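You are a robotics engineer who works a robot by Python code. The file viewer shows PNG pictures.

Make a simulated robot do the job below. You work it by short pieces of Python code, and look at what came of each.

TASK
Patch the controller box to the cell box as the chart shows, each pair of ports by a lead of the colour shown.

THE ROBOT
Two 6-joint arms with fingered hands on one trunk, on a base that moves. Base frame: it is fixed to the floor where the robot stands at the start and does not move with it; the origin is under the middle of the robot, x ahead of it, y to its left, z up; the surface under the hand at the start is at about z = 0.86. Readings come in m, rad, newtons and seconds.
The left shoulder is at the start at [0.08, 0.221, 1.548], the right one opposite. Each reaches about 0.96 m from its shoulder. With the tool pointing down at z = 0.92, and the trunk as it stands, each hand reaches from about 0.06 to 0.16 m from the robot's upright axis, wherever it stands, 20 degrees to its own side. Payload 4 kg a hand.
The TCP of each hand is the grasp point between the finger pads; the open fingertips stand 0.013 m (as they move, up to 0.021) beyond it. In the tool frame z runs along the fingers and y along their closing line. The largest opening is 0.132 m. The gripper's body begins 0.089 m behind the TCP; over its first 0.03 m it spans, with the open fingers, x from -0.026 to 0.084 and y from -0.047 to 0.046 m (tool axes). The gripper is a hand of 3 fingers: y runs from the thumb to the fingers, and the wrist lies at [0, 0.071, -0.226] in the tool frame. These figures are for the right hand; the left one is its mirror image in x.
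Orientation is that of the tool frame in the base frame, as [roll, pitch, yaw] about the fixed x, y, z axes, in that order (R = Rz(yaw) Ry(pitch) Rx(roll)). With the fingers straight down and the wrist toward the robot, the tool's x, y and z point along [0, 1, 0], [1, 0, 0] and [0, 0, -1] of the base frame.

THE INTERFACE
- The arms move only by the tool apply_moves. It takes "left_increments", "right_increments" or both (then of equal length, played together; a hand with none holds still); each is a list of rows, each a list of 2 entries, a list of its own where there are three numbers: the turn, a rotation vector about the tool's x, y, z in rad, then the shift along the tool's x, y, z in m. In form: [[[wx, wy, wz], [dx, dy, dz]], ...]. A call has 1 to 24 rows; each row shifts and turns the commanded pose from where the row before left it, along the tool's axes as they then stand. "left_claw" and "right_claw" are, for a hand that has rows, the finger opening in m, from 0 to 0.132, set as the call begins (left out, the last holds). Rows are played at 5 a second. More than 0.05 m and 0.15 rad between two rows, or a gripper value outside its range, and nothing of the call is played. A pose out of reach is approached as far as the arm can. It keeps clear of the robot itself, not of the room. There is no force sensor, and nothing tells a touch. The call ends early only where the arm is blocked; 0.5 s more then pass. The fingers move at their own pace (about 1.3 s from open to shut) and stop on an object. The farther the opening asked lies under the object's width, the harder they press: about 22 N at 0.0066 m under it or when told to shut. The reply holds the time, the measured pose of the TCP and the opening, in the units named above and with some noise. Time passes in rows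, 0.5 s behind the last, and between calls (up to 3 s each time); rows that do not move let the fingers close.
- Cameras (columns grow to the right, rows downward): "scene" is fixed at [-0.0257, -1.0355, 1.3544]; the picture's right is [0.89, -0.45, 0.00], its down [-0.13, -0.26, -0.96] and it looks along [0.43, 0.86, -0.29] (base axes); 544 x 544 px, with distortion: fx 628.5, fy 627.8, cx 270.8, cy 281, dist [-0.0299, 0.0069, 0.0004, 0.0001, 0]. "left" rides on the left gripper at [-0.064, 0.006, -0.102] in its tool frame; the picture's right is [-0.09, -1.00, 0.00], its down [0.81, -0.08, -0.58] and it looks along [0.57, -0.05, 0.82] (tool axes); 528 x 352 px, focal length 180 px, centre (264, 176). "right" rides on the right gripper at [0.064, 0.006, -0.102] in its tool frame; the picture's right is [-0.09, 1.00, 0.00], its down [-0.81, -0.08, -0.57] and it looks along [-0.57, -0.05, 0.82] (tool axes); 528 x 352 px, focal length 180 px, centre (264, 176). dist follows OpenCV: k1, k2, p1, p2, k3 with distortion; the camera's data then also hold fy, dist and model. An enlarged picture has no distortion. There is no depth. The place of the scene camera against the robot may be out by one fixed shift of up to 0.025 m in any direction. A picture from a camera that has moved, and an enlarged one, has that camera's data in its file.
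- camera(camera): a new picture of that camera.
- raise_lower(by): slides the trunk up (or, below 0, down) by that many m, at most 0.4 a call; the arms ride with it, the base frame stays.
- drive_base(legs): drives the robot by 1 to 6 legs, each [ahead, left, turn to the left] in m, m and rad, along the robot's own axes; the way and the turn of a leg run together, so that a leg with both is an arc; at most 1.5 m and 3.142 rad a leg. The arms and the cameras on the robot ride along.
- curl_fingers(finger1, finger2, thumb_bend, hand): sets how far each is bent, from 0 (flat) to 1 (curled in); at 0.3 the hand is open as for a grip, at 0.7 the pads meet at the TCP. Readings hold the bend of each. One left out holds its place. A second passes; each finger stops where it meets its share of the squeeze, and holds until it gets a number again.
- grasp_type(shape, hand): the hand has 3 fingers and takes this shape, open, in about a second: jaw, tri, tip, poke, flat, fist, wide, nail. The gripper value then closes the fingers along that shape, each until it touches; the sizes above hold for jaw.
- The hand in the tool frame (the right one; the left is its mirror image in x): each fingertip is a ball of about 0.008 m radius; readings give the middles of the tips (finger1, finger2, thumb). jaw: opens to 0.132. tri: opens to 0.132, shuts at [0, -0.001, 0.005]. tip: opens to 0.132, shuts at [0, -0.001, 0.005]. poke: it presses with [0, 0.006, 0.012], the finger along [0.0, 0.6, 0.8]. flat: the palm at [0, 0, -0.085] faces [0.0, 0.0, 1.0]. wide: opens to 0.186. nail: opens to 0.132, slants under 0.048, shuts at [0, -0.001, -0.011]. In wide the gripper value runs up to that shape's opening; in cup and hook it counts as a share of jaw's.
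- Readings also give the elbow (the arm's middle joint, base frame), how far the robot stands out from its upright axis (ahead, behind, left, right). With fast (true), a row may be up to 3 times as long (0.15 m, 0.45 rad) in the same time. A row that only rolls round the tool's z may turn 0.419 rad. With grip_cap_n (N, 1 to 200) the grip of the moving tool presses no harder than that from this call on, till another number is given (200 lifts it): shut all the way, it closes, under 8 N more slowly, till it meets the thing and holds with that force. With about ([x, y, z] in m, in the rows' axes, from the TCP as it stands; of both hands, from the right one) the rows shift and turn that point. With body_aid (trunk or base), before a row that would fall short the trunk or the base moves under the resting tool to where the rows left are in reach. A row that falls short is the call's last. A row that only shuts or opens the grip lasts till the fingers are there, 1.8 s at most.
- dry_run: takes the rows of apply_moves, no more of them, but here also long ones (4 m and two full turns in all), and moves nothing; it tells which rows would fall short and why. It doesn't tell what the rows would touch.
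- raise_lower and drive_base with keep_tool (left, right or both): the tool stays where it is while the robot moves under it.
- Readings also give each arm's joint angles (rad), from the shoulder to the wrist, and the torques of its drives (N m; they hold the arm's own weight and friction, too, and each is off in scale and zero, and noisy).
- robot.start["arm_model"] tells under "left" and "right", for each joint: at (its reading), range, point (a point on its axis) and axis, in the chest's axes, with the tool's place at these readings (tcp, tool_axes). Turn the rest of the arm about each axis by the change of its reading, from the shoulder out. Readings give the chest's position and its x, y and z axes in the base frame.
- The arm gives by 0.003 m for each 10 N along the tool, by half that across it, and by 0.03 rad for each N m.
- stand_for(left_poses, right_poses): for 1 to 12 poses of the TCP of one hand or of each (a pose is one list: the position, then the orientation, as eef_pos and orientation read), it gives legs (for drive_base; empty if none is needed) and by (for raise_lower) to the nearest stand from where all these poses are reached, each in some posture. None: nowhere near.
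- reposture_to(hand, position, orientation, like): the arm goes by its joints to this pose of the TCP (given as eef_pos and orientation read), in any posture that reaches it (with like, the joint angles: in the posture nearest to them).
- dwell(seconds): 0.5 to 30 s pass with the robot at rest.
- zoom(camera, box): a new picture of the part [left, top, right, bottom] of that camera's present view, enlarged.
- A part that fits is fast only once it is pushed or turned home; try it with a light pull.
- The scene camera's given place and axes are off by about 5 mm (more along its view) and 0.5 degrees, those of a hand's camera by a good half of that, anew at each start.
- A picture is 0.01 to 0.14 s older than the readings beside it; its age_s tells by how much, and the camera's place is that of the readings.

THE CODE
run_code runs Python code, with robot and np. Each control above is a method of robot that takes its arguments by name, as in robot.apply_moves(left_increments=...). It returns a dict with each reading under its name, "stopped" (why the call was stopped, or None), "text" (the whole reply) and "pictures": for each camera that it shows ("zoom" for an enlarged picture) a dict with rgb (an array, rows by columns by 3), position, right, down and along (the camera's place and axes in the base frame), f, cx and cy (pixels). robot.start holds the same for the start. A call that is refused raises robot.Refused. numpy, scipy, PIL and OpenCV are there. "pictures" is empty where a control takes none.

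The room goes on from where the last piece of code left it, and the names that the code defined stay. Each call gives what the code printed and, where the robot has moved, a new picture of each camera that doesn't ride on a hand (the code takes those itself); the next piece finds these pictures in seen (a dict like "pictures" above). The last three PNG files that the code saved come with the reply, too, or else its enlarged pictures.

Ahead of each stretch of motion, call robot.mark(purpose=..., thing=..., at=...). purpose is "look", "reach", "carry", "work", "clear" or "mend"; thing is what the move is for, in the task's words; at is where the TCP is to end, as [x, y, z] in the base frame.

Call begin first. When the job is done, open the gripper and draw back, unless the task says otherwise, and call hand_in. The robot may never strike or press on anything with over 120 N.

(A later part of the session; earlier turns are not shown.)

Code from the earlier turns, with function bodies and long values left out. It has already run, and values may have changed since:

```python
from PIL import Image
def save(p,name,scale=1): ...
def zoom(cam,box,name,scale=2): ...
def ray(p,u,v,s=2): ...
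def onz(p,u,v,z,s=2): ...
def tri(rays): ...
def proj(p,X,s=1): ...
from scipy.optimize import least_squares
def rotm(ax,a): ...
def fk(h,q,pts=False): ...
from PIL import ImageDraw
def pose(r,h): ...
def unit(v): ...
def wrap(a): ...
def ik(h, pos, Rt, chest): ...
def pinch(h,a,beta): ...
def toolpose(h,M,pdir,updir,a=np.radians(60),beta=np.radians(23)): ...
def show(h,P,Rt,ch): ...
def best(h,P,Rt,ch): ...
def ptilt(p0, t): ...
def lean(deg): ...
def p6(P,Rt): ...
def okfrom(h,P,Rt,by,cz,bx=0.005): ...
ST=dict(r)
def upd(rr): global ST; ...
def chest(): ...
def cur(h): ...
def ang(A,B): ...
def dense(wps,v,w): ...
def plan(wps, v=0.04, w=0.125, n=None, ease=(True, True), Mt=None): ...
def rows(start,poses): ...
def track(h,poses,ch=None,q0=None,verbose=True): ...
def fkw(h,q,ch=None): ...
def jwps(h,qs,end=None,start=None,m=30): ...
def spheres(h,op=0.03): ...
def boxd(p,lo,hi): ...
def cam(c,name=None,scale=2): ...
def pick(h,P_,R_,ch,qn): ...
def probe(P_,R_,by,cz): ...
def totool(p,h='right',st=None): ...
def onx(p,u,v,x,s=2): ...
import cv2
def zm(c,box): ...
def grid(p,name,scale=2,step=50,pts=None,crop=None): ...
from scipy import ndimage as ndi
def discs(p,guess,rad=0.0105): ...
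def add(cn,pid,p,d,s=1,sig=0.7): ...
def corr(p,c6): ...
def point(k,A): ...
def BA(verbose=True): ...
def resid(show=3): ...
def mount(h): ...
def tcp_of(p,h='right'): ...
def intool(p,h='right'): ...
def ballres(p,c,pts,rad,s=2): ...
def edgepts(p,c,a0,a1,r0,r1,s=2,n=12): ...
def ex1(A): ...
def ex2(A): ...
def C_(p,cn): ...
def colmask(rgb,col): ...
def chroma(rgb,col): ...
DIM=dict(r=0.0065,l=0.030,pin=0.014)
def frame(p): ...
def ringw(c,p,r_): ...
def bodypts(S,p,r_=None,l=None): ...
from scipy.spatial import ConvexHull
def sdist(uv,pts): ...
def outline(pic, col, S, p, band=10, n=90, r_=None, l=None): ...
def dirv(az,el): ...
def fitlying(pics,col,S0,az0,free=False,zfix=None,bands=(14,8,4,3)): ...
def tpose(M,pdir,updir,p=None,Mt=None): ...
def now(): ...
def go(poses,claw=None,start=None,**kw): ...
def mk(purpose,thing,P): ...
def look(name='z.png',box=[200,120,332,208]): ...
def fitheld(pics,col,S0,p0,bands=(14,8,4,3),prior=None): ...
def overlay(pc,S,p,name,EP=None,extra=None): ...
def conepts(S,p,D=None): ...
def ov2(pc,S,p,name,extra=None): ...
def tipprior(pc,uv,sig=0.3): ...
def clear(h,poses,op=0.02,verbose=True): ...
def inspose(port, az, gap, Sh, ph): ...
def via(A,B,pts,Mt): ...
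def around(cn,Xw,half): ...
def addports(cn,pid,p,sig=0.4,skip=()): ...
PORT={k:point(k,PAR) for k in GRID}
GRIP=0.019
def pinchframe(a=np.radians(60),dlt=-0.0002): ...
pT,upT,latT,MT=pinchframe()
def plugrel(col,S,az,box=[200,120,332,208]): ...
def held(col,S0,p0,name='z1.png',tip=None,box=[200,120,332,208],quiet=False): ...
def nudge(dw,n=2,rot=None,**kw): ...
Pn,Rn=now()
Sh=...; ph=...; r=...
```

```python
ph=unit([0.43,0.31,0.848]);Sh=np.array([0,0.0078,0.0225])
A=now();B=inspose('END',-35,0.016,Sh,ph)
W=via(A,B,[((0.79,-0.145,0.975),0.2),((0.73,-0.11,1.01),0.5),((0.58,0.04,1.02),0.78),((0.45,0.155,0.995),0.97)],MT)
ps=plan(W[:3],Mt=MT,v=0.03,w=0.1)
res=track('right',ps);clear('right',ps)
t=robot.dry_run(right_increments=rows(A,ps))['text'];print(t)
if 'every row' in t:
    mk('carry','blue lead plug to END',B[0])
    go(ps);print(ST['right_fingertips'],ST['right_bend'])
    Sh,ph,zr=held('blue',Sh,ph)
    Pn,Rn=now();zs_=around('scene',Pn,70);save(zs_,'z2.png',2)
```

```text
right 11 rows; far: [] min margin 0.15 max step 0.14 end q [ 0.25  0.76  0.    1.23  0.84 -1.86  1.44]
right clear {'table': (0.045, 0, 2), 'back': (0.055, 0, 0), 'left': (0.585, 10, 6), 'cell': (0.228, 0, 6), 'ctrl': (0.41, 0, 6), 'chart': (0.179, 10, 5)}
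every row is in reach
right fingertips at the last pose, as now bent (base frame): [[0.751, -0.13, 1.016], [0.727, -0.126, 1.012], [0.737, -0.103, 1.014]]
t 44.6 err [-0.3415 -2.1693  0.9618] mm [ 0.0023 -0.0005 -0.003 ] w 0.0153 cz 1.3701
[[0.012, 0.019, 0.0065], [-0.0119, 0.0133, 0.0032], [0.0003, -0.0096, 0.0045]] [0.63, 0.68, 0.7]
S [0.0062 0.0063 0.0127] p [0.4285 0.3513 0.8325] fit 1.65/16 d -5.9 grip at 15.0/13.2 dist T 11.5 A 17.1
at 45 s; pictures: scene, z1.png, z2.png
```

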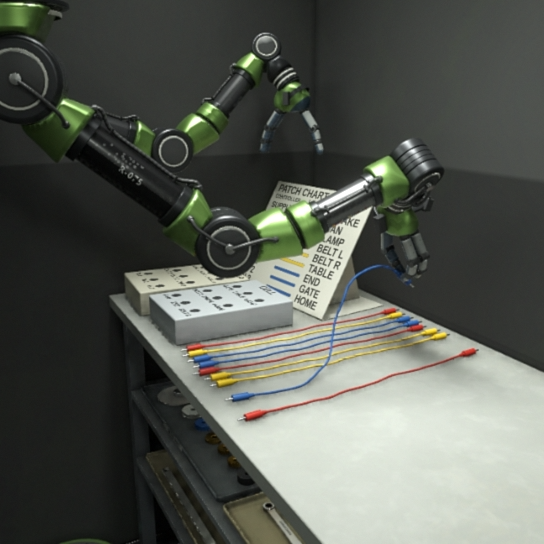

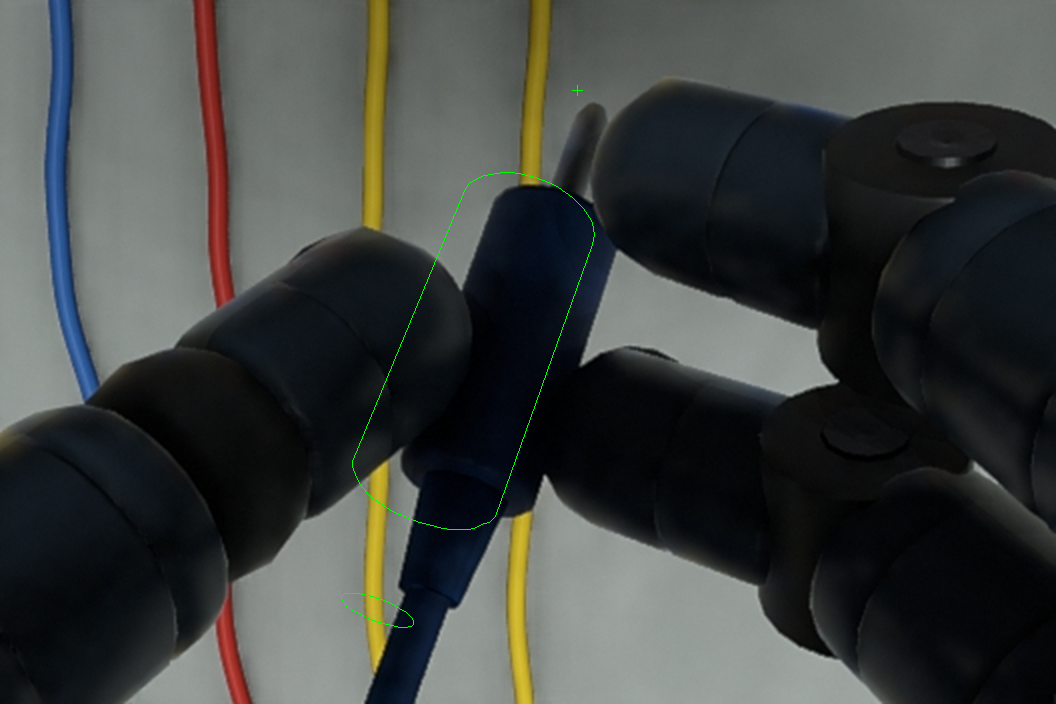

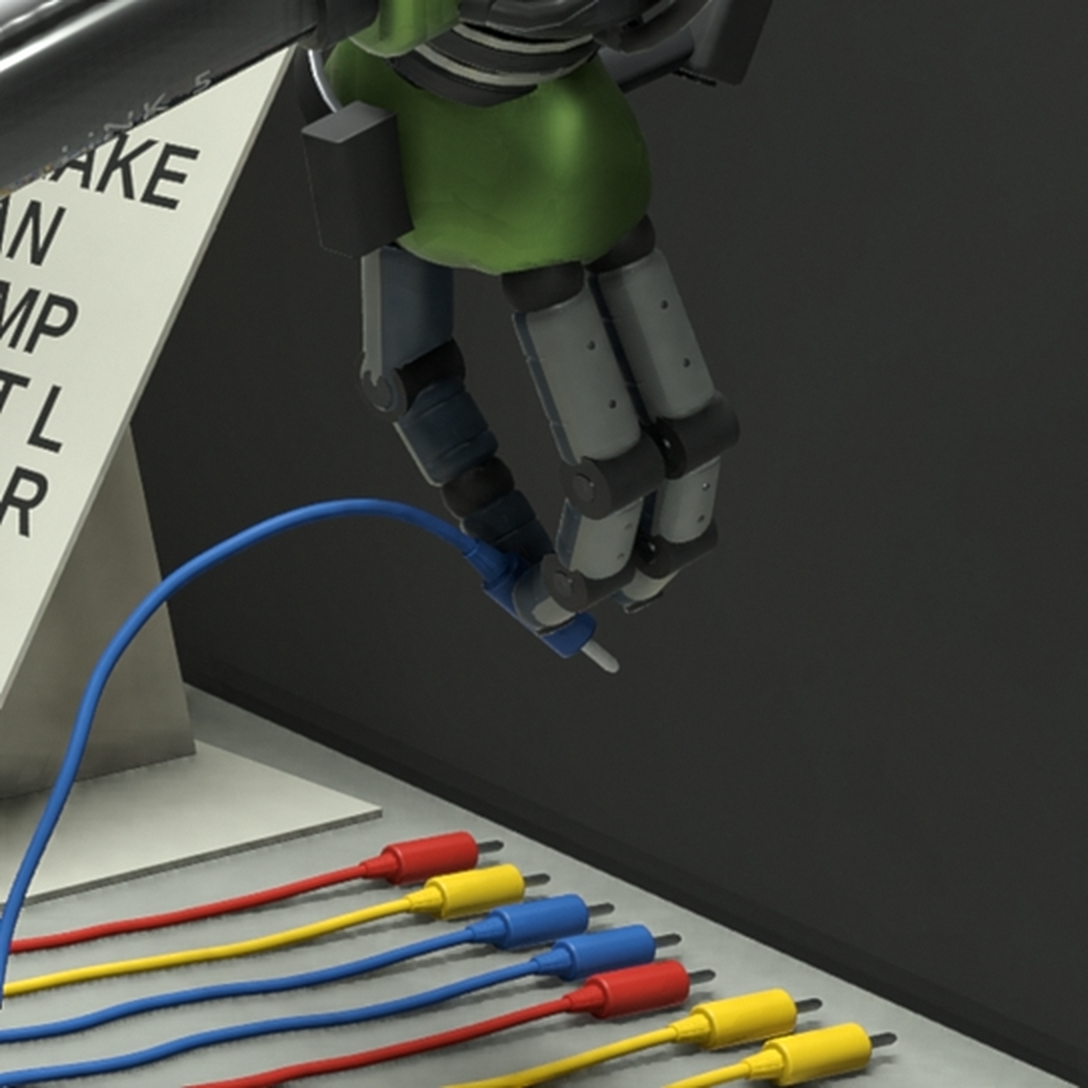

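```python
DIM.update(pin=0.0141,l=0.0282,pr=0.0018)
def parts(S,p):
    pin=np.vstack([ringw(S,p,DIM['pr']),ringw(S+p*(DIM['pin']-0.0022),p,DIM['pr']),ringw(S+p*(DIM['pin']-0.0003),p,0.0008)])
    return [bodypts(S,p),conepts(S,p),pin]
def fingerhulls(pc,Pn=None,Rn=None):
    # rough outlines of the finger ends in a picture (tool frame if Pn is None)
    tp=np.array(ST['right_fingertips']);out=[]
    back=[np.array([0,0.030,-0.022]),np.array([0,0.028,-0.020]),np.array([0,-0.022,-0.028])]
    for t,b,r_ in zip(tp,back,[0.0087,0.0087,0.010]):
        cs=np.array([t,t+b])
        if Pn is not None: cs=Pn+cs@Rn.T
        pts=np.vstack([ringw(c,unit(c-pc['position']),r_) for c in cs]);out.append(proj(pc,pts))
    return out
def edges(pc,S,p,band,occ=(),use=(0,1,2)):
    uvs=[proj(pc,a) for a in parts(S,p)]
    if '_log' not in pc: pc['_log']=cv2.GaussianBlur(np.sqrt(pc['rgb'].astype(np.float32)+4),(0,0),0.7)
    G=pc['_log'];H_,W_=G.shape[:2];out=[]
    for j in use:
        uv=uvs[j];hv=uv[ConvexHull(uv).vertices];hv=np.vstack([hv,hv[:1]])
        sl=np.r_[0,np.cumsum(np.linalg.norm(np.diff(hv,axis=0),axis=1))];t=np.linspace(0,sl[-1],[90,36,50][j],endpoint=False)
        ip=lambda t: np.stack([np.interp(t%sl[-1],sl,hv[:,0]),np.interp(t%sl[-1],sl,hv[:,1])],1)
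        c=ip(t);tg=ip(t+0.7)-ip(t-0.7);nr=np.stack([tg[:,1],-tg[:,0]],1);nr/=np.linalg.norm(nr,axis=1)[:,None]
        if (nr*(c-c.mean(0))).sum()<0: nr=-nr
        ok=np.ones(len(c),bool)
        for k in range(3):
            if k!=j: ok&=sdist(uvs[k],c)>1.5
        for o in occ: ok&=sdist(o,c)>1.0
        if j==1:  # only the flanks of the relief
            ax=unit(proj(pc,S+p*0.01)-proj(pc,S));ok&=np.abs(nr@ax)<0.5
        ok&=(c[:,0]>band+3)&(c[:,1]>band+3)&(c[:,0]<W_-band-4)&(c[:,1]<H_-band-4)
        wid=np.linalg.norm(proj(pc,S+frame(unit(S-pc['position']))[0]*[DIM['r'],DIM['c1'],DIM['pr']][j])-proj(pc,S))
        ds=np.arange(-min(band,max(wid,1.5))-1,band+1.01,0.25);E_=[]
        for c0,n0 in zip(c[ok],nr[ok]):
            q=c0+np.outer(ds,n0);v=np.stack([ndi.map_coordinates(G[...,k],[q[:,1],q[:,0]],order=1) for k in range(3)],1)
            g=np.linalg.norm(v[4:]-v[:-4],axis=1);i=(g*np.exp(-0.5*(ds[2:-2]/(1.3*band))**2)).argmax()
            if g[i]<0.35 or i==0 or i==len(g)-1: continue
            w=np.clip(g[max(i-4,0):i+5]-0.6*g[i],0,None);E_.append(c0+n0*(ds[2:-2][max(i-4,0):i+5]@w/w.sum()))
        out.append((j,np.array(E_).reshape(-1,2)))
    return out
def fitedge(views,S0,p0,bands=(10,6,3,2),prior=None,shift=False):
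    # views: list of (picture, occluders, weight); further views may get a free image shift
    a,b=frame(p0);nv=len(views);x=np.r_[S0,0,0,np.zeros(2*(nv-1))];g=lambda x:(x[:3],unit(p0+a*x[3]+b*x[4]))
    def pcs(x):
        out=[]
        for i,(pc,occ,w) in enumerate(views):
            if i: q=dict(pc);q['cx']=pc['cx']+x[3+2*i];q['cy']=pc['cy']+x[4+2*i];out.append(q)
            else: out.append(pc)
        return out
    for pc,_,_ in views: pc['_log']=cv2.GaussianBlur(np.sqrt(pc['rgb'].astype(np.float32)+4),(0,0),0.7)
    mpp=[np.linalg.norm(S0-pc['position'])/pc['f'] for pc,_,_ in views]
    for band in bands:
        EP=[edges(pc,*g(x),band,occ) for pc,(_,occ,w) in zip(pcs(x),views)]
        def f(y):
            pr=parts(*g(y));res=[]
            for pc,ep,(_,_,w) in zip(pcs(y),EP,views):
                res+=[w*sdist(proj(pc,pr[j]),e) for j,e in ep if len(e)]
            for i in range(1,nv): res.append(np.tile(y[3+2*i:5+2*i]*mpp[i]/(shift or 1e-5)*0.5,2))
            if prior: res.append(prior(*g(y)))
            return np.concatenate(res)
        s_=least_squares(f,x,loss='cauchy',f_scale=max(0.5,band/5),x_scale=[1e-3]*3+[0.05]*2+[3]*(2*nv-2));x=s_.x
    return (*g(x),EP,np.median(np.abs(s_.fun)),x[5:],pcs(x))
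def ov3(pc,S,p,name,EP=None,extra=None):
    im=Image.fromarray((np.clip(pc['rgb']/255.,0,1)**0.65*255).astype(np.uint8));im=im.resize((im.width*2,im.height*2),Image.LANCZOS);d=ImageDraw.Draw(im)
    for a in parts(S,p):
        uv=proj(pc,a,2);hv=uv[ConvexHull(uv).vertices];d.line([tuple(q) for q in np.vstack([hv,hv[:1]])],fill=(0,255,0))
    for j,e in EP or []:
        for q in (e+.5)*2-.5: d.ellipse([q[0]-1,q[1]-1,q[0]+1,q[1]+1],fill=(255,0,255))
    if extra is not None:
        for q in np.atleast_2d(extra):
            u,v=proj(pc,q,2);d.line([u-6,v-6,u+6,v+6],fill=(0,255,255));d.line([u-6,v+6,u+6,v-6],fill=(0,255,255))
    im.save(name)
tc=C_(intool(zr),'right')
S0=np.array([0.0005,0.0083,0.0225]);p0=unit([0.5,0.33,0.8])
S,p,EP,e,_,_=fitedge([(tc,fingerhulls(tc),1)],S0,p0);print(S,p,e,[len(a) for j,a in EP[0]])
ov3(tc,S,p,'z1.png',EP[0])
Pn,Rn=tcp_of(zr);zs_=around('scene',Pn,45.5);sc=C_(zs_,'scene');rc=C_(zr,'right')
S2,p2,EP,e,sh,pp=fitedge([(rc,fingerhulls(rc,Pn,Rn),1),(sc,fingerhulls(sc,Pn,Rn)[:2],1)],Pn+Rn@S,Rn@p,bands=(5,3,2),shift=0.001);print(Rn.T@(S2-Pn),Rn.T@p2,e,sh)
ov3(pp[1],S2,p2,'z2.png',EP[1])
```

```text
[0.0021 0.0086 0.0193] [0.4522 0.3495 0.8206] 0.30005866256803415 [36, 8, 15]
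[0.0019 0.0086 0.0196] [0.4332 0.343  0.8334] 0.35831779229039257 [-2.3173  2.158 ]
at 45 s; pictures: z1.png, z2.png
```

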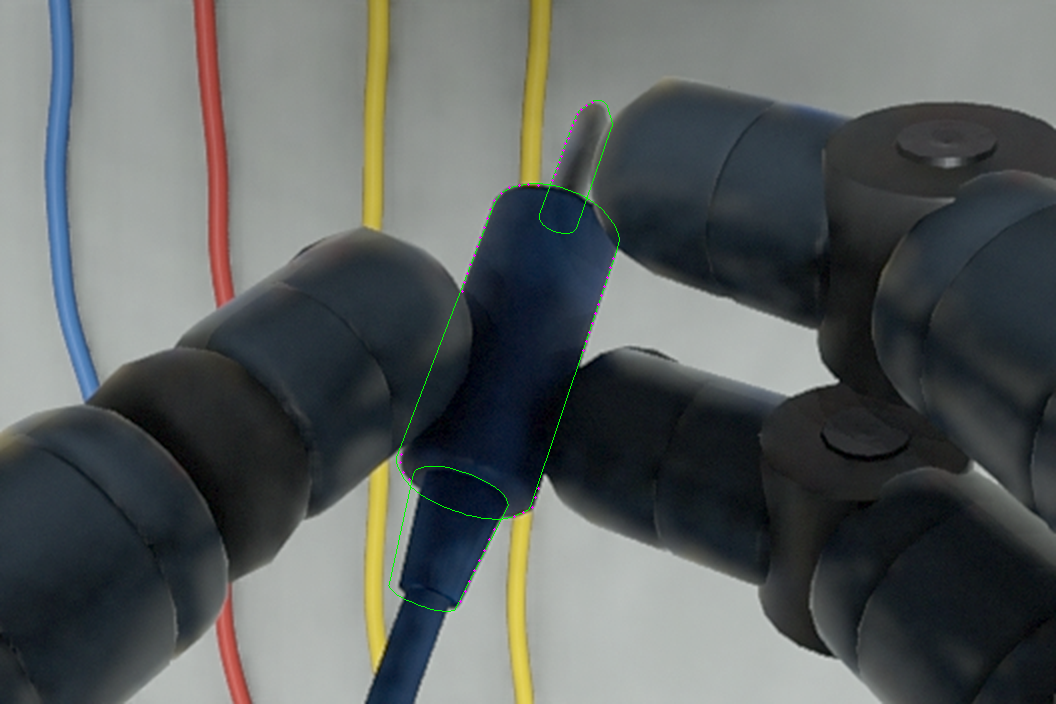

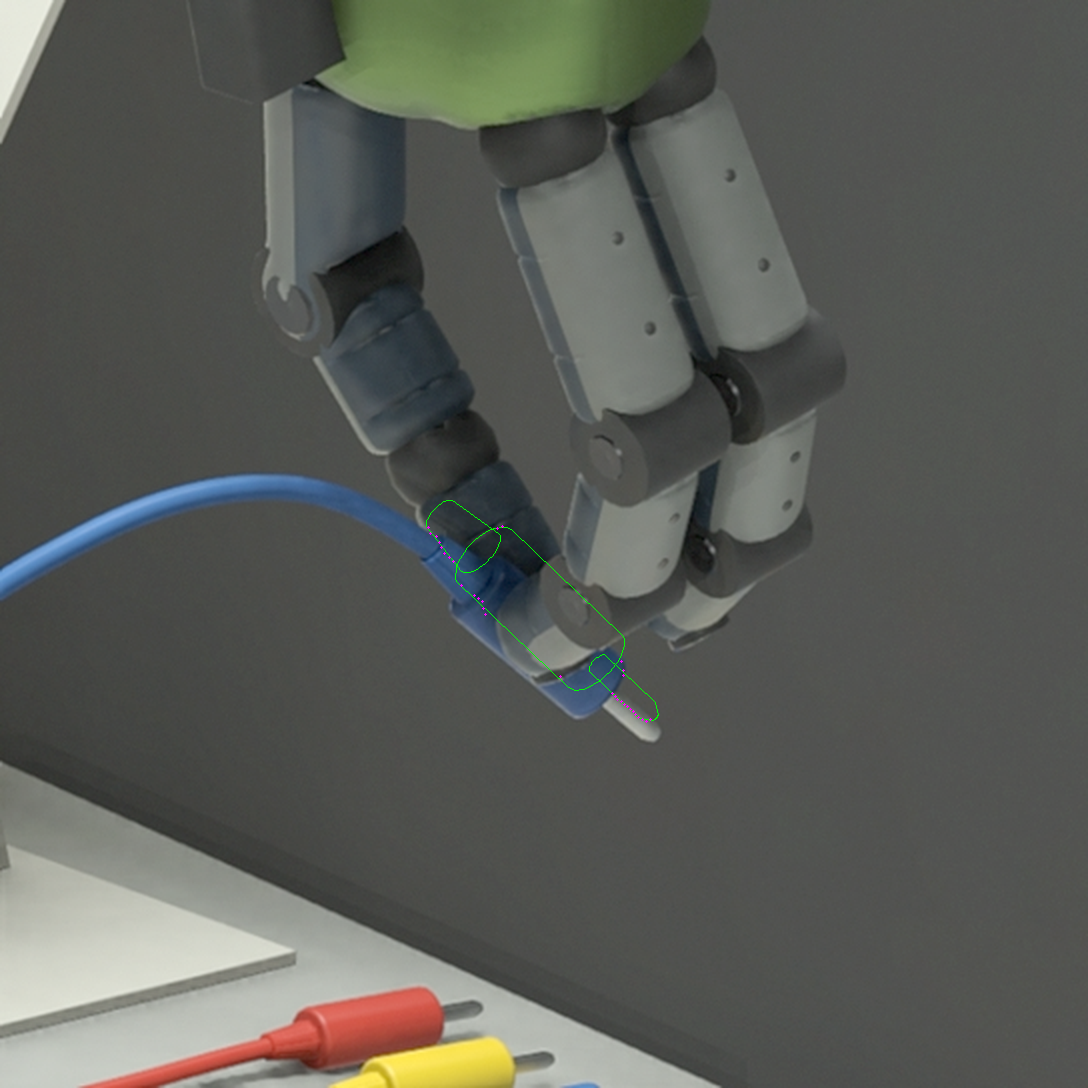

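```python
def fitedge(views,S0,p0,bands=(10,6,3,2),prior=None,shift=False,dil=0.6):
    a,b=frame(p0);nv=len(views);x=np.r_[S0,0,0,np.zeros(3*nv)];g=lambda x:(x[:3],unit(p0+a*x[3]+b*x[4]))
    def pcs(x):
        out=[]
        for i,(pc,occ,w) in enumerate(views):
            q=dict(pc);q['cx']=pc['cx']+x[5+3*i];q['cy']=pc['cy']+x[6+3*i];out.append(q)
        return out
    for pc,_,_ in views: pc['_log']=cv2.GaussianBlur((pc['rgb'].astype(np.float32)+4)**0.75/3,(0,0),0.7)
    mpp=[np.linalg.norm(S0-pc['position'])/pc['f'] for pc,_,_ in views]
    for band in bands:
        EP=[edges(pc,*g(x),band,occ) for pc,(_,occ,w) in zip(pcs(x),views)]
        def f(y):
            pr=parts(*g(y));res=[]
            for i,(pc,ep,(_,_,w)) in enumerate(zip(pcs(y),EP,views)):
                res+=[w*(sdist(proj(pc,pr[j]),e)-y[7+3*i]) for j,e in ep if len(e)]
                res.append(np.tile(y[5+3*i:7+3*i]*mpp[i]/(shift if (shift and i) else 1e-6)*0.25,4));res.append(np.tile(y[7+3*i]/dil*0.25,4))
            if prior: res.append(prior(*g(y)))
            return np.concatenate(res)
        s_=least_squares(f,x,loss='soft_l1',f_scale=max(0.4,band/6),x_scale=[1e-3]*3+[0.05]*2+[1]*(3*nv));x=s_.x
    return (*g(x),EP,np.median(np.abs(s_.fun)),x[5:],pcs(x))
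S2,p2,EP,e,sh,pp=fitedge([(rc,fingerhulls(rc,Pn,Rn),1),(sc,fingerhulls(sc,Pn,Rn)[:2],1)],Pn+Rn@np.array([-0.0003,0.0085,0.0232]),Rn@unit([0.47,0.34,0.81]),bands=(6,4,3,2),shift=0.0003);print(Rn.T@(S2-Pn),Rn.T@p2,e,sh)
ov3(pp[1],S2,p2,'z2.png',EP[1]);ov3(pp[0],S2,p2,'z1.png',EP[0])
```

```text
[-0.0001  0.0087  0.0243] [0.4731 0.3467 0.8099] 0.4073165490010477 [ 0.      0.      0.3089 -0.1173  0.4128 -0.0101]
at 45 s; pictures: z2.png, z1.png
```

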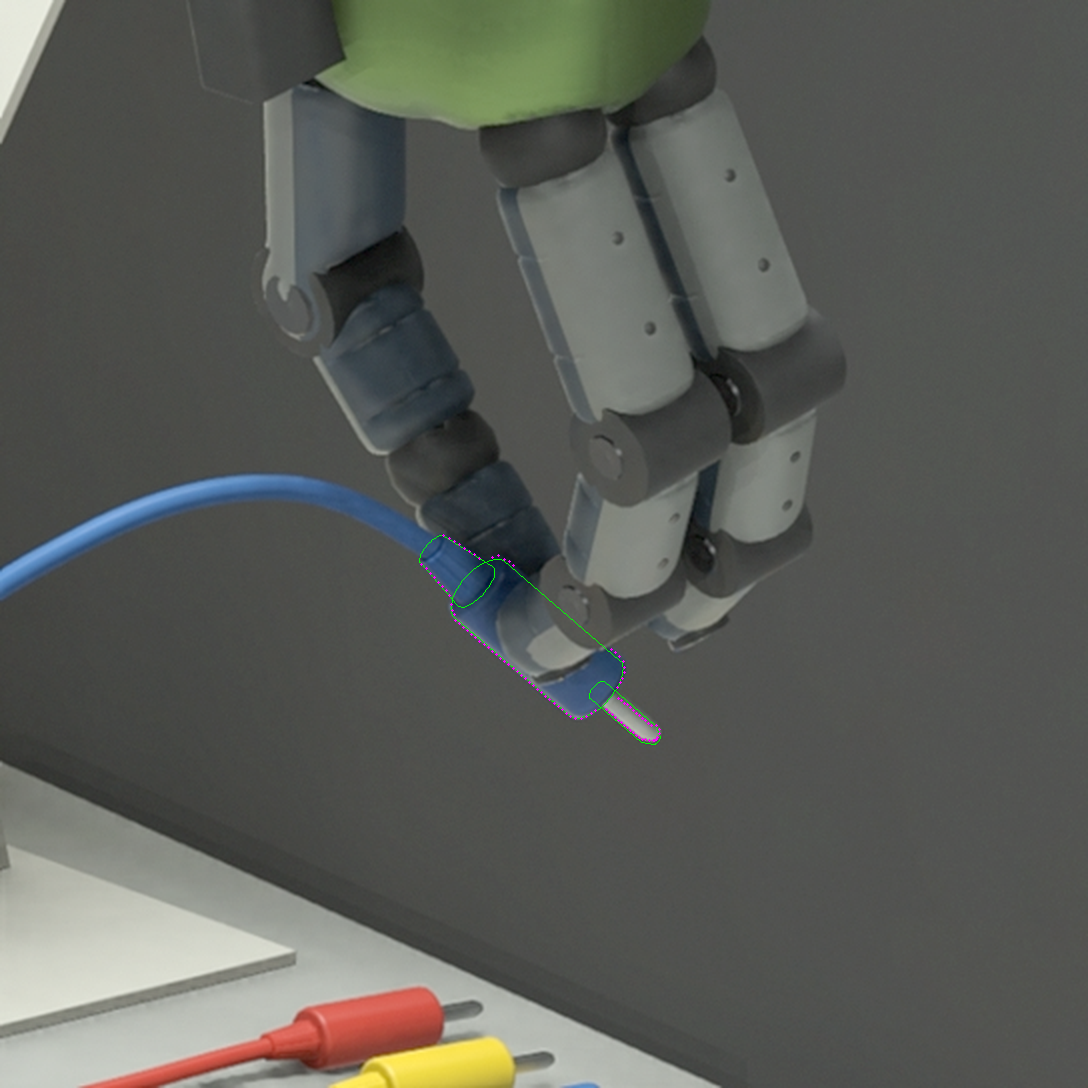

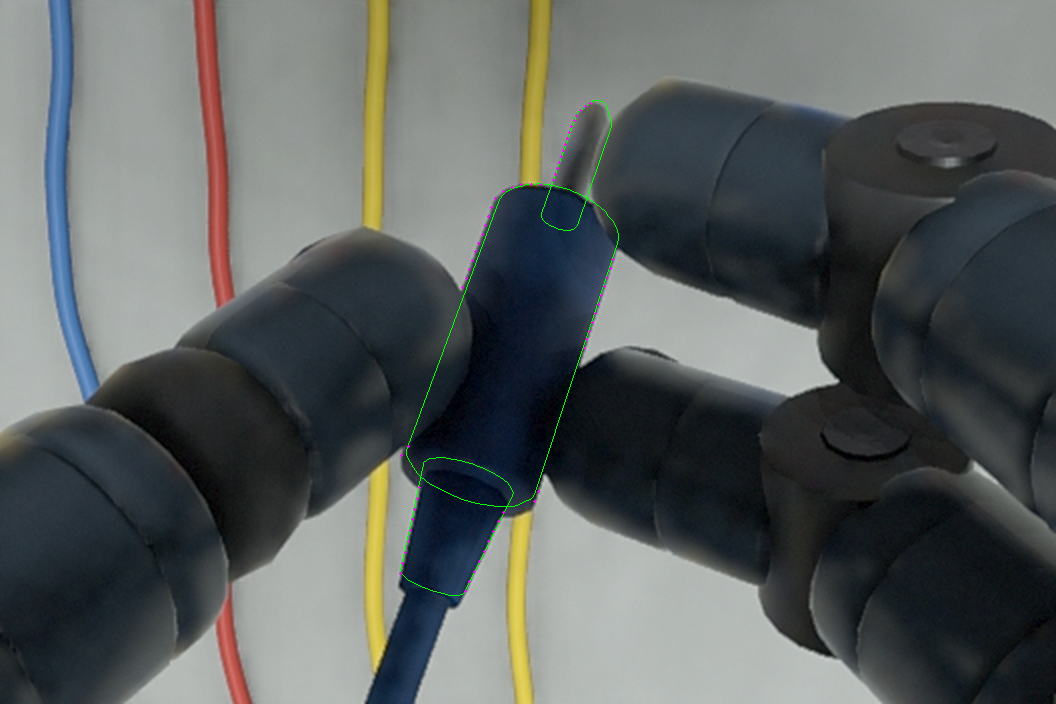

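```python
Sh=np.array([0.001,0.0087,0.0222]);ph=unit([0.46,0.347,0.817])
A=now();B=inspose('END',-35,0.015,Sh,ph)
ps=plan(via(A,B,[((0.58,0.04,1.015),0.55),((0.45,0.155,0.995),0.93)],MT),Mt=MT,v=0.035,w=0.1)
res=track('right',ps);clear('right',ps)
t=robot.dry_run(right_increments=rows(A,ps))['text'];print(t)
if 'every row' in t:
    go(ps);print(ST['right_fingertips'],ST['right_bend'])
    zr=zm('right',[210,100,342,188]);save(zr,'z1.png',2)
    zs_=around('scene',PORT['END']+[0,0,0.03],45.5);save(zs_,'z2.png',2)
    zl_=around('left',PORT['END']+[0,0,0.02],44);save(zl_,'z3.png',2)
```

```text
right 15 rows; far: [] min margin 0.03 max step 0.12 end q [-0.21  0.13  0.    1.92  1.19 -1.72  2.55]
right clear {'table': (0.085, 14, 0), 'back': (0.121, 0, 8), 'left': (0.296, 14, 2), 'cell': (0.025, 14, 0), 'ctrl': (0.093, 14, 2), 'chart': (0.132, 4, 2)}
every row is in reach
right fingertips at the last pose, as now bent (base frame): [[0.408, 0.174, 0.949], [0.389, 0.179, 0.964], [0.404, 0.2, 0.965]]
t 48.5 err [-1.5079 -1.1998 -4.1336] mm [-0.003  -0.005   0.0022] w 0.0142 cz 1.3717
[[0.012, 0.019, 0.0065], [-0.0119, 0.0133, 0.0032], [-0.0004, -0.0077, 0.0052]] [0.63, 0.68, 0.7]
at 49 s; pictures: scene, z1.png, z2.png, z3.png
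```

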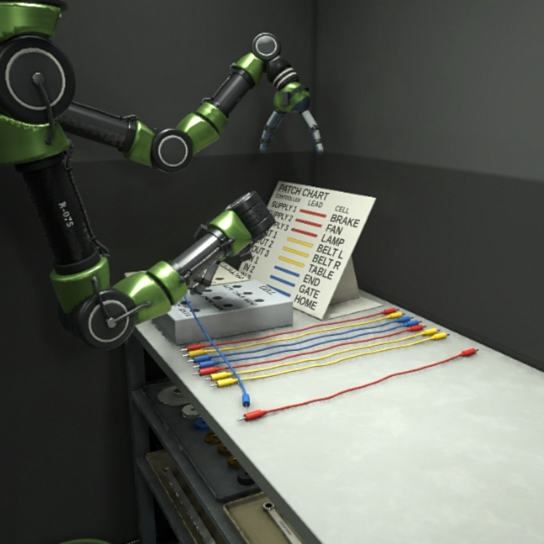

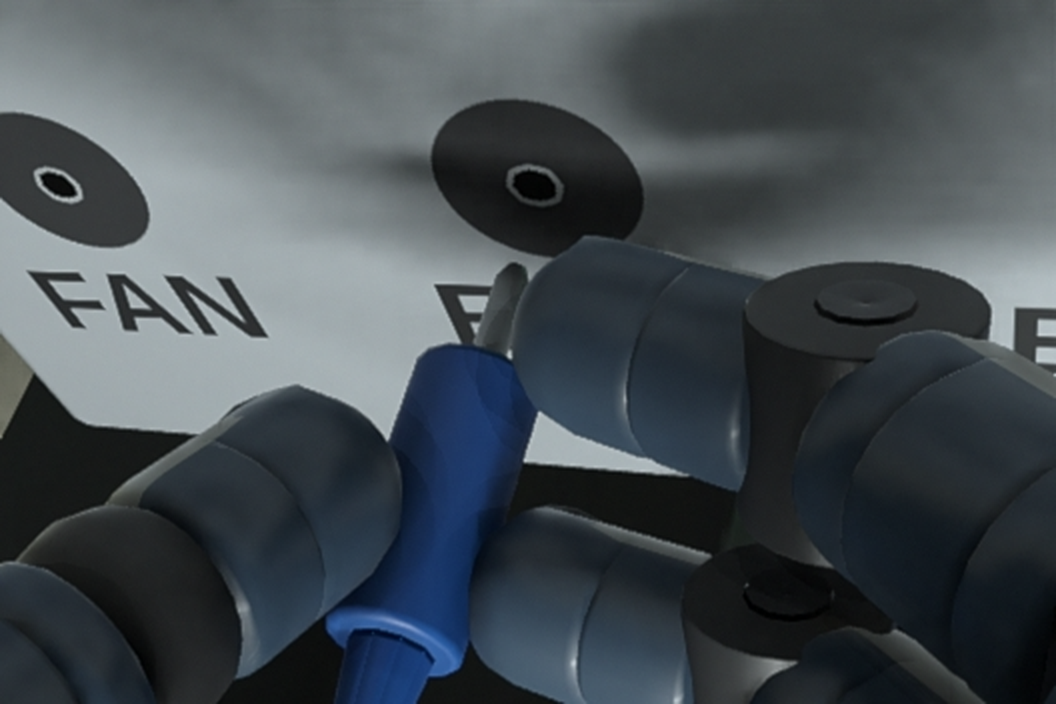

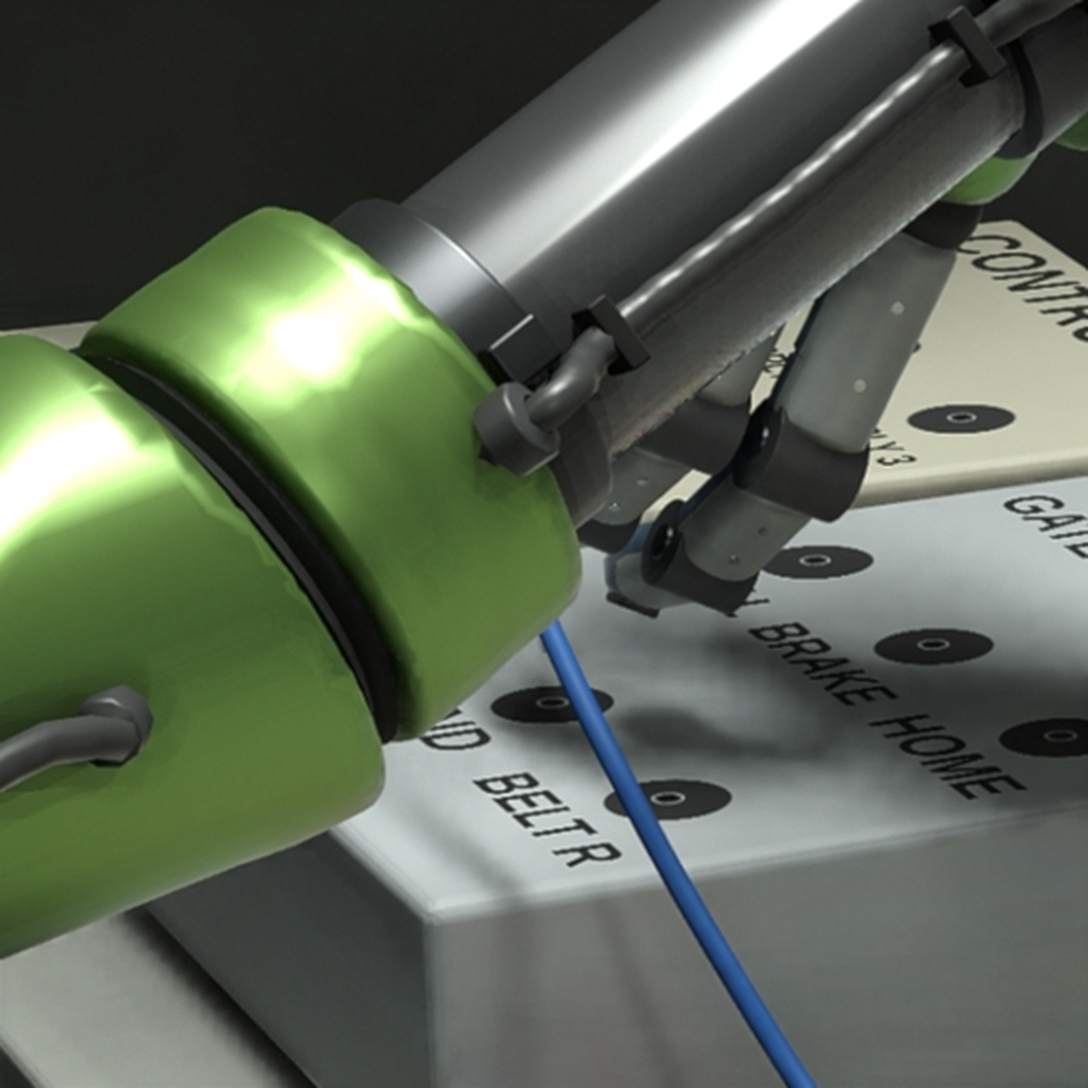

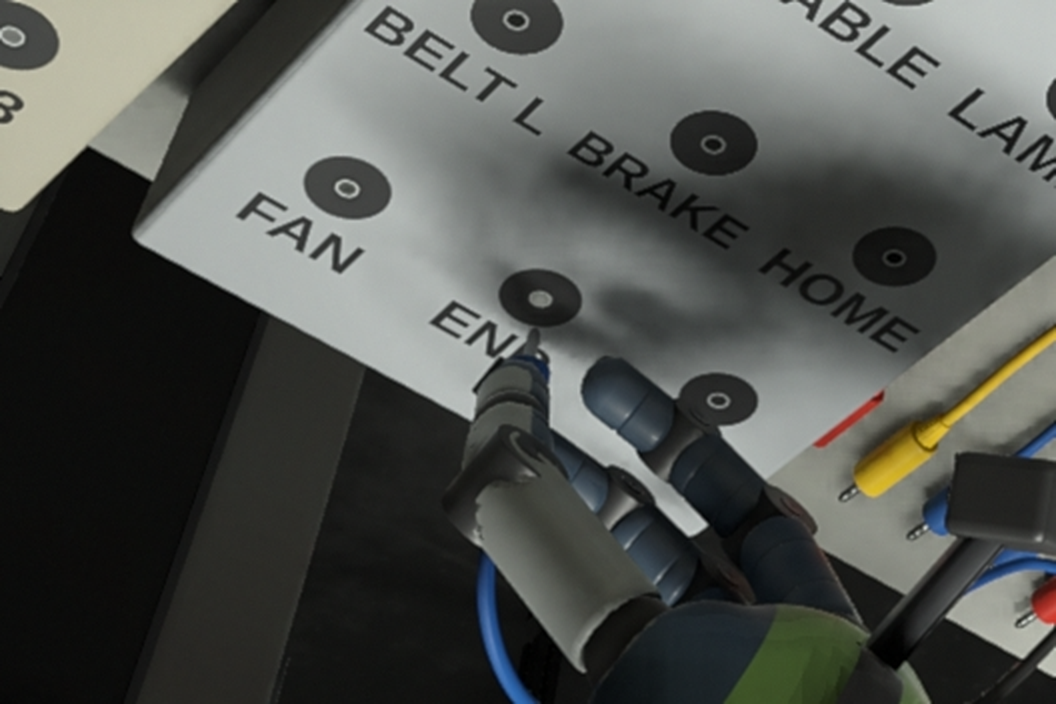

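```python
def anchor(pc,Xw,uv2):
    # shift the camera sideways so that Xw shows at the observed pixel
    q=dict(pc);o,d=ray(pc,*uv2);q['position']=Xw-d*((Xw-o)@d);return q
def crop(p,c2,name,half=60,k=4):
    u,v=int(c2[0]/2),int(c2[1]/2);h=half//2;a=p['rgb'][max(v-h,0):v+h,max(u-h,0):u+h]
    im=Image.fromarray((np.clip(a/255.,0,1)**0.7*255).astype(np.uint8)).resize((a.shape[1]*2*k,a.shape[0]*2*k),Image.BICUBIC);im.save(name);return (max(u-h,0)*2,max(v-h,0)*2)
print(crop(zl_,(538,320),'z3.png',80,6))
H_=PORT['END']
rc=anchor(C_(zr,'right'),H_,(535,185));lc=anchor(C_(zl_,'left'),H_,(540,299))
print(rc['position']-C_(zr,'right')['position'],lc['position']-C_(zl_,'left')['position'])
tipw,er=tri([ray(rc,515,263),ray(lc,535,328)]);print((tipw-H_)*1e3,er)
Pn,Rn=tcp_of(zr);Pn=Pn+rc['position']-C_(zr,'right')['position']
print('tip in tool',Rn.T@(tipw-Pn),'expected',Sh+ph*DIM['pin'])
S2,p2,EP,e,sh,pp=fitedge([(rc,fingerhulls(rc,Pn,Rn),1)],Pn+Rn@Sh,Rn@ph,bands=(8,5,3,2),prior=lambda S,p:np.tile(proj(lc,S+p*DIM['pin'],2)-[535,328],6)/2)
print('tip',(S2+p2*DIM['pin']-H_)*1e3,'p',p2,'tool',Rn.T@(S2-Pn),Rn.T@p2,e,sh)
ov3(pp[0],S2,p2,'z1.png',EP[0]);ov3(lc,S2,p2,'z2.png')
```

```text
(458, 240)
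[ 0.0008 -0.0007 -0.0012] [ 0.0006  0.0005 -0.0008]
[-0.4655 -0.5542  9.6596] [np.float64(5.859626398872419e-05), np.float64(5.859626398877793e-05)]
tip in tool [0.0071 0.0131 0.0348] expected [0.0075 0.0136 0.0337]
tip [-0.6012 -0.8473 10.0201] p [ 0.0009  0.0227 -0.9997] tool [0.0003 0.0087 0.0227] [0.4584 0.3241 0.8275] 0.5136946474896161 [0.     0.0001 0.7522]
at 49 s; pictures: z3.png, z1.png, z2.png
```

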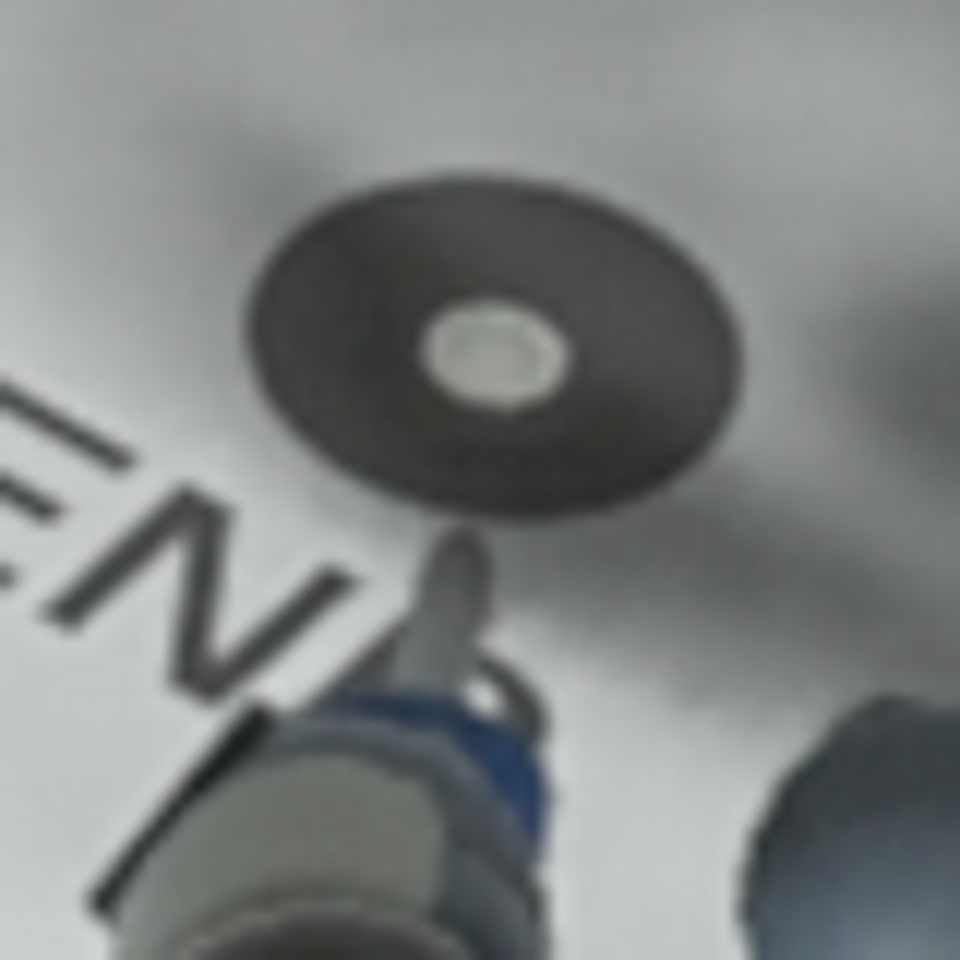

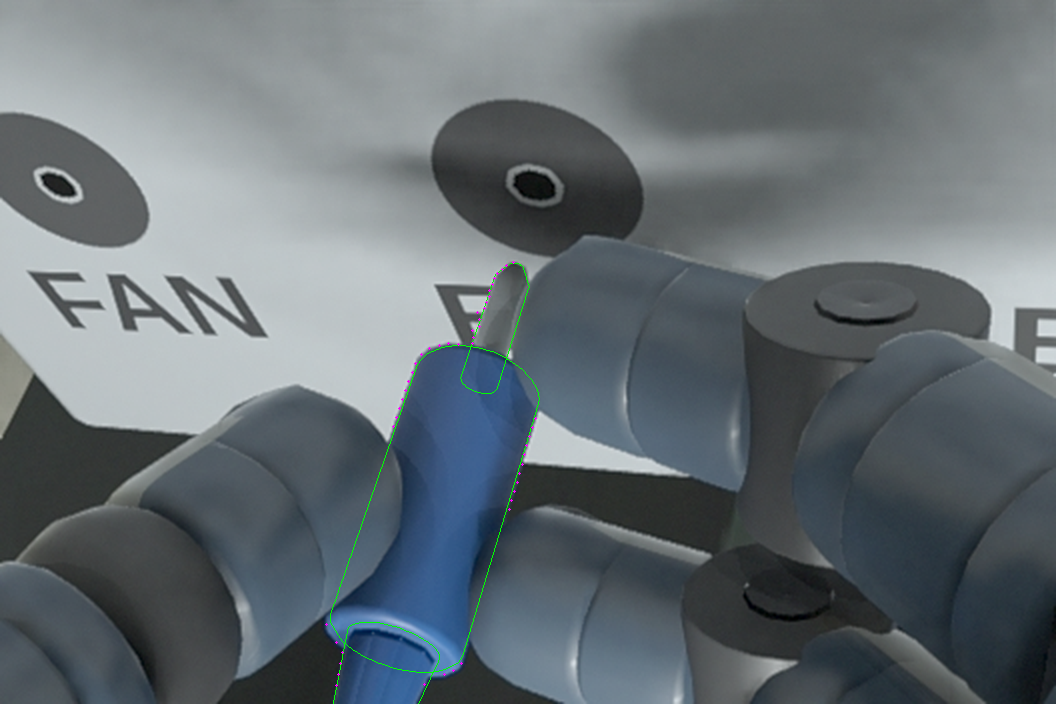

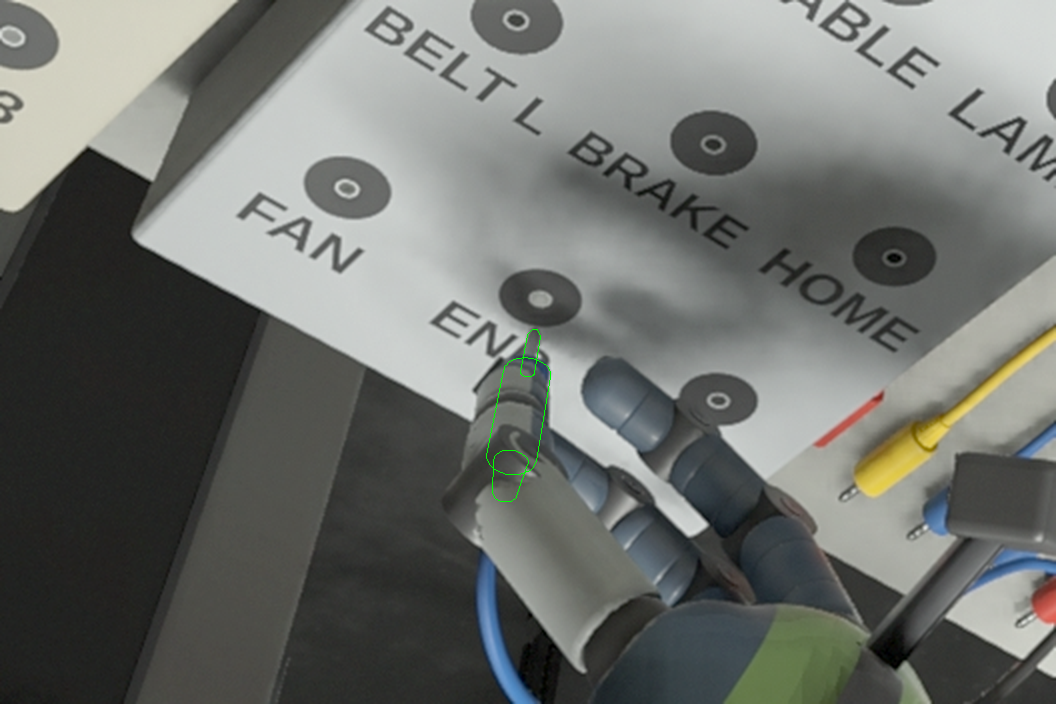

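```python
tipv=(tipw-H_+S2+p2*DIM['pin']-H_)/2
mk('work','blue lead plug into END',Pn-tipv+[0,0,-0.005])
def rel(steps,**kw):
    Pn,Rn=now();rw=[[[0,0,0],(Rn.T@np.array(s_,float)).tolist()] for s_ in steps]
    rr=upd(robot.apply_moves(right_increments=rw,**kw));print('t',rr['time'],rr['stopped'],'moved',(now()[0]-Pn)*1e3,'asked',np.sum(steps,0)*1e3,rr['right_fingertips'],rr['right_bend'],rr['right_joint torques']);return rr
print(ST['right_joint torques'])
rel([[-tipv[0]/2,-tipv[1]/2,-0.003],[-tipv[0]/2,-tipv[1]/2,-0.004],[0,0,-0.003],[0,0,-0.0025],[0,0,-tipv[2]+0.0125-0.005]])
def peek(port,box=[210,100,342,188]):
    zr=zm('right',box);save(zr,'z1.png',2)
    zl_=around('left',PORT[port]+[0,0,0.015],44);c=proj(C_(zl_,'left'),PORT[port]+[0,0,0.012],2);crop(zl_,c,'z3.png',120,4);return zr,zl_
zr,zl_=peek('END')
```

```text
[1.51, 9.45, -1.21, 6.92, 0.74, 0.55, 0.13]
t 49.9 None moved [ -0.9038   1.036  -13.4457] asked [  0.5333   0.7007 -14.8398] [[0.012, 0.019, 0.0065], [-0.0119, 0.0133, 0.0032], [-0.0004, -0.0077, 0.0052]] [0.63, 0.68, 0.7] [1.71, 8.68, -1.23, 6.48, 0.46, 0.42, 0.03]
at 50 s; pictures: scene, z1.png, z3.png
```

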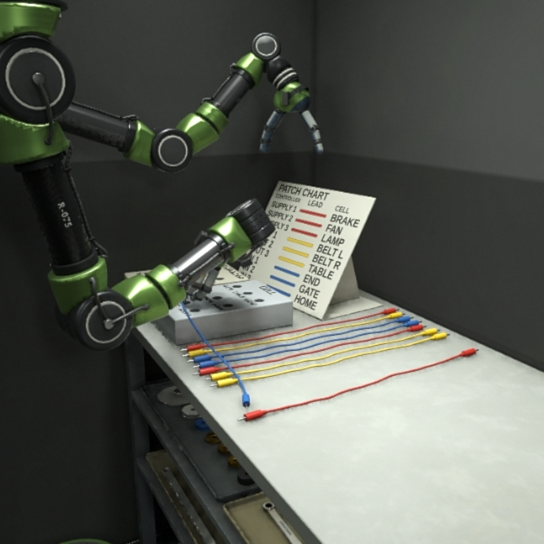

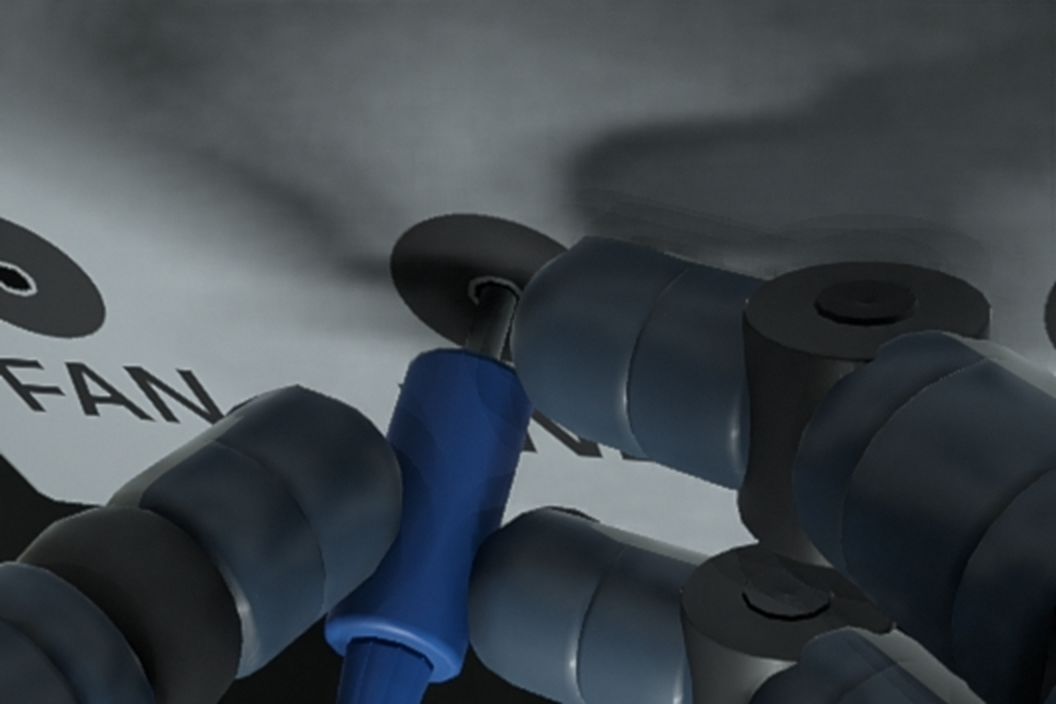

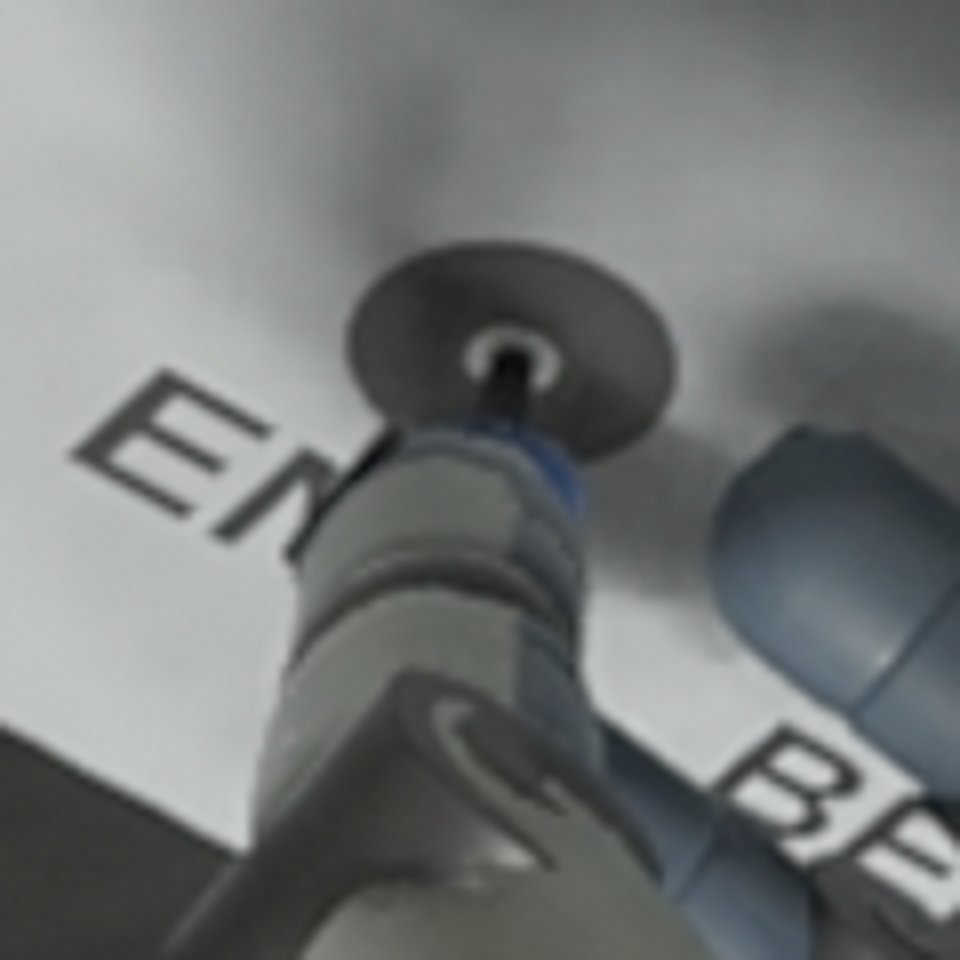

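```python
rel([[0,0,-0.0015]],grip_cap_n=12)
r=upd(robot.curl_fingers(finger1=0.72,finger2=0.76,thumb_bend=0.74,hand='right'));print(r['right_fingertips'],r['right_bend'])
zr=zm('right',[210,100,342,188]);save(zr,'z2.png',2)
rel([[0,0,-0.003],[0,0,-0.003],[0,0,-0.003],[0,0,-0.002]])
zr,zl_=peek('END')
```

```text
t 50.6 None moved [ 1.0178 -3.0436 -1.878 ] asked [ 0.   0.  -1.5] [[0.012, 0.019, 0.0065], [-0.0119, 0.0133, 0.0032], [-0.0004, -0.0077, 0.0052]] [0.63, 0.68, 0.7] [0.91, 8.95, -1.26, 6.02, 0.26, 0.38, 0.0]
[[0.0115, 0.0076, 0.0036], [-0.0119, 0.0133, 0.0032], [-0.0001, -0.006, 0.0018]] [0.71, 0.68, 0.73]
t 53.0 None moved [ 2.2511  0.0932 -6.7091] asked [  0.   0. -11.] [[0.0123, 0.0059, 0.0036], [-0.0122, 0.0116, 0.0025], [-0.0002, -0.0064, 0.003]] [0.72, 0.69, 0.72] [0.69, 5.85, -1.27, 4.87, -0.38, -0.12, -0.16]
at 53 s; pictures: scene, z2.png, z1.png, z3.png
```

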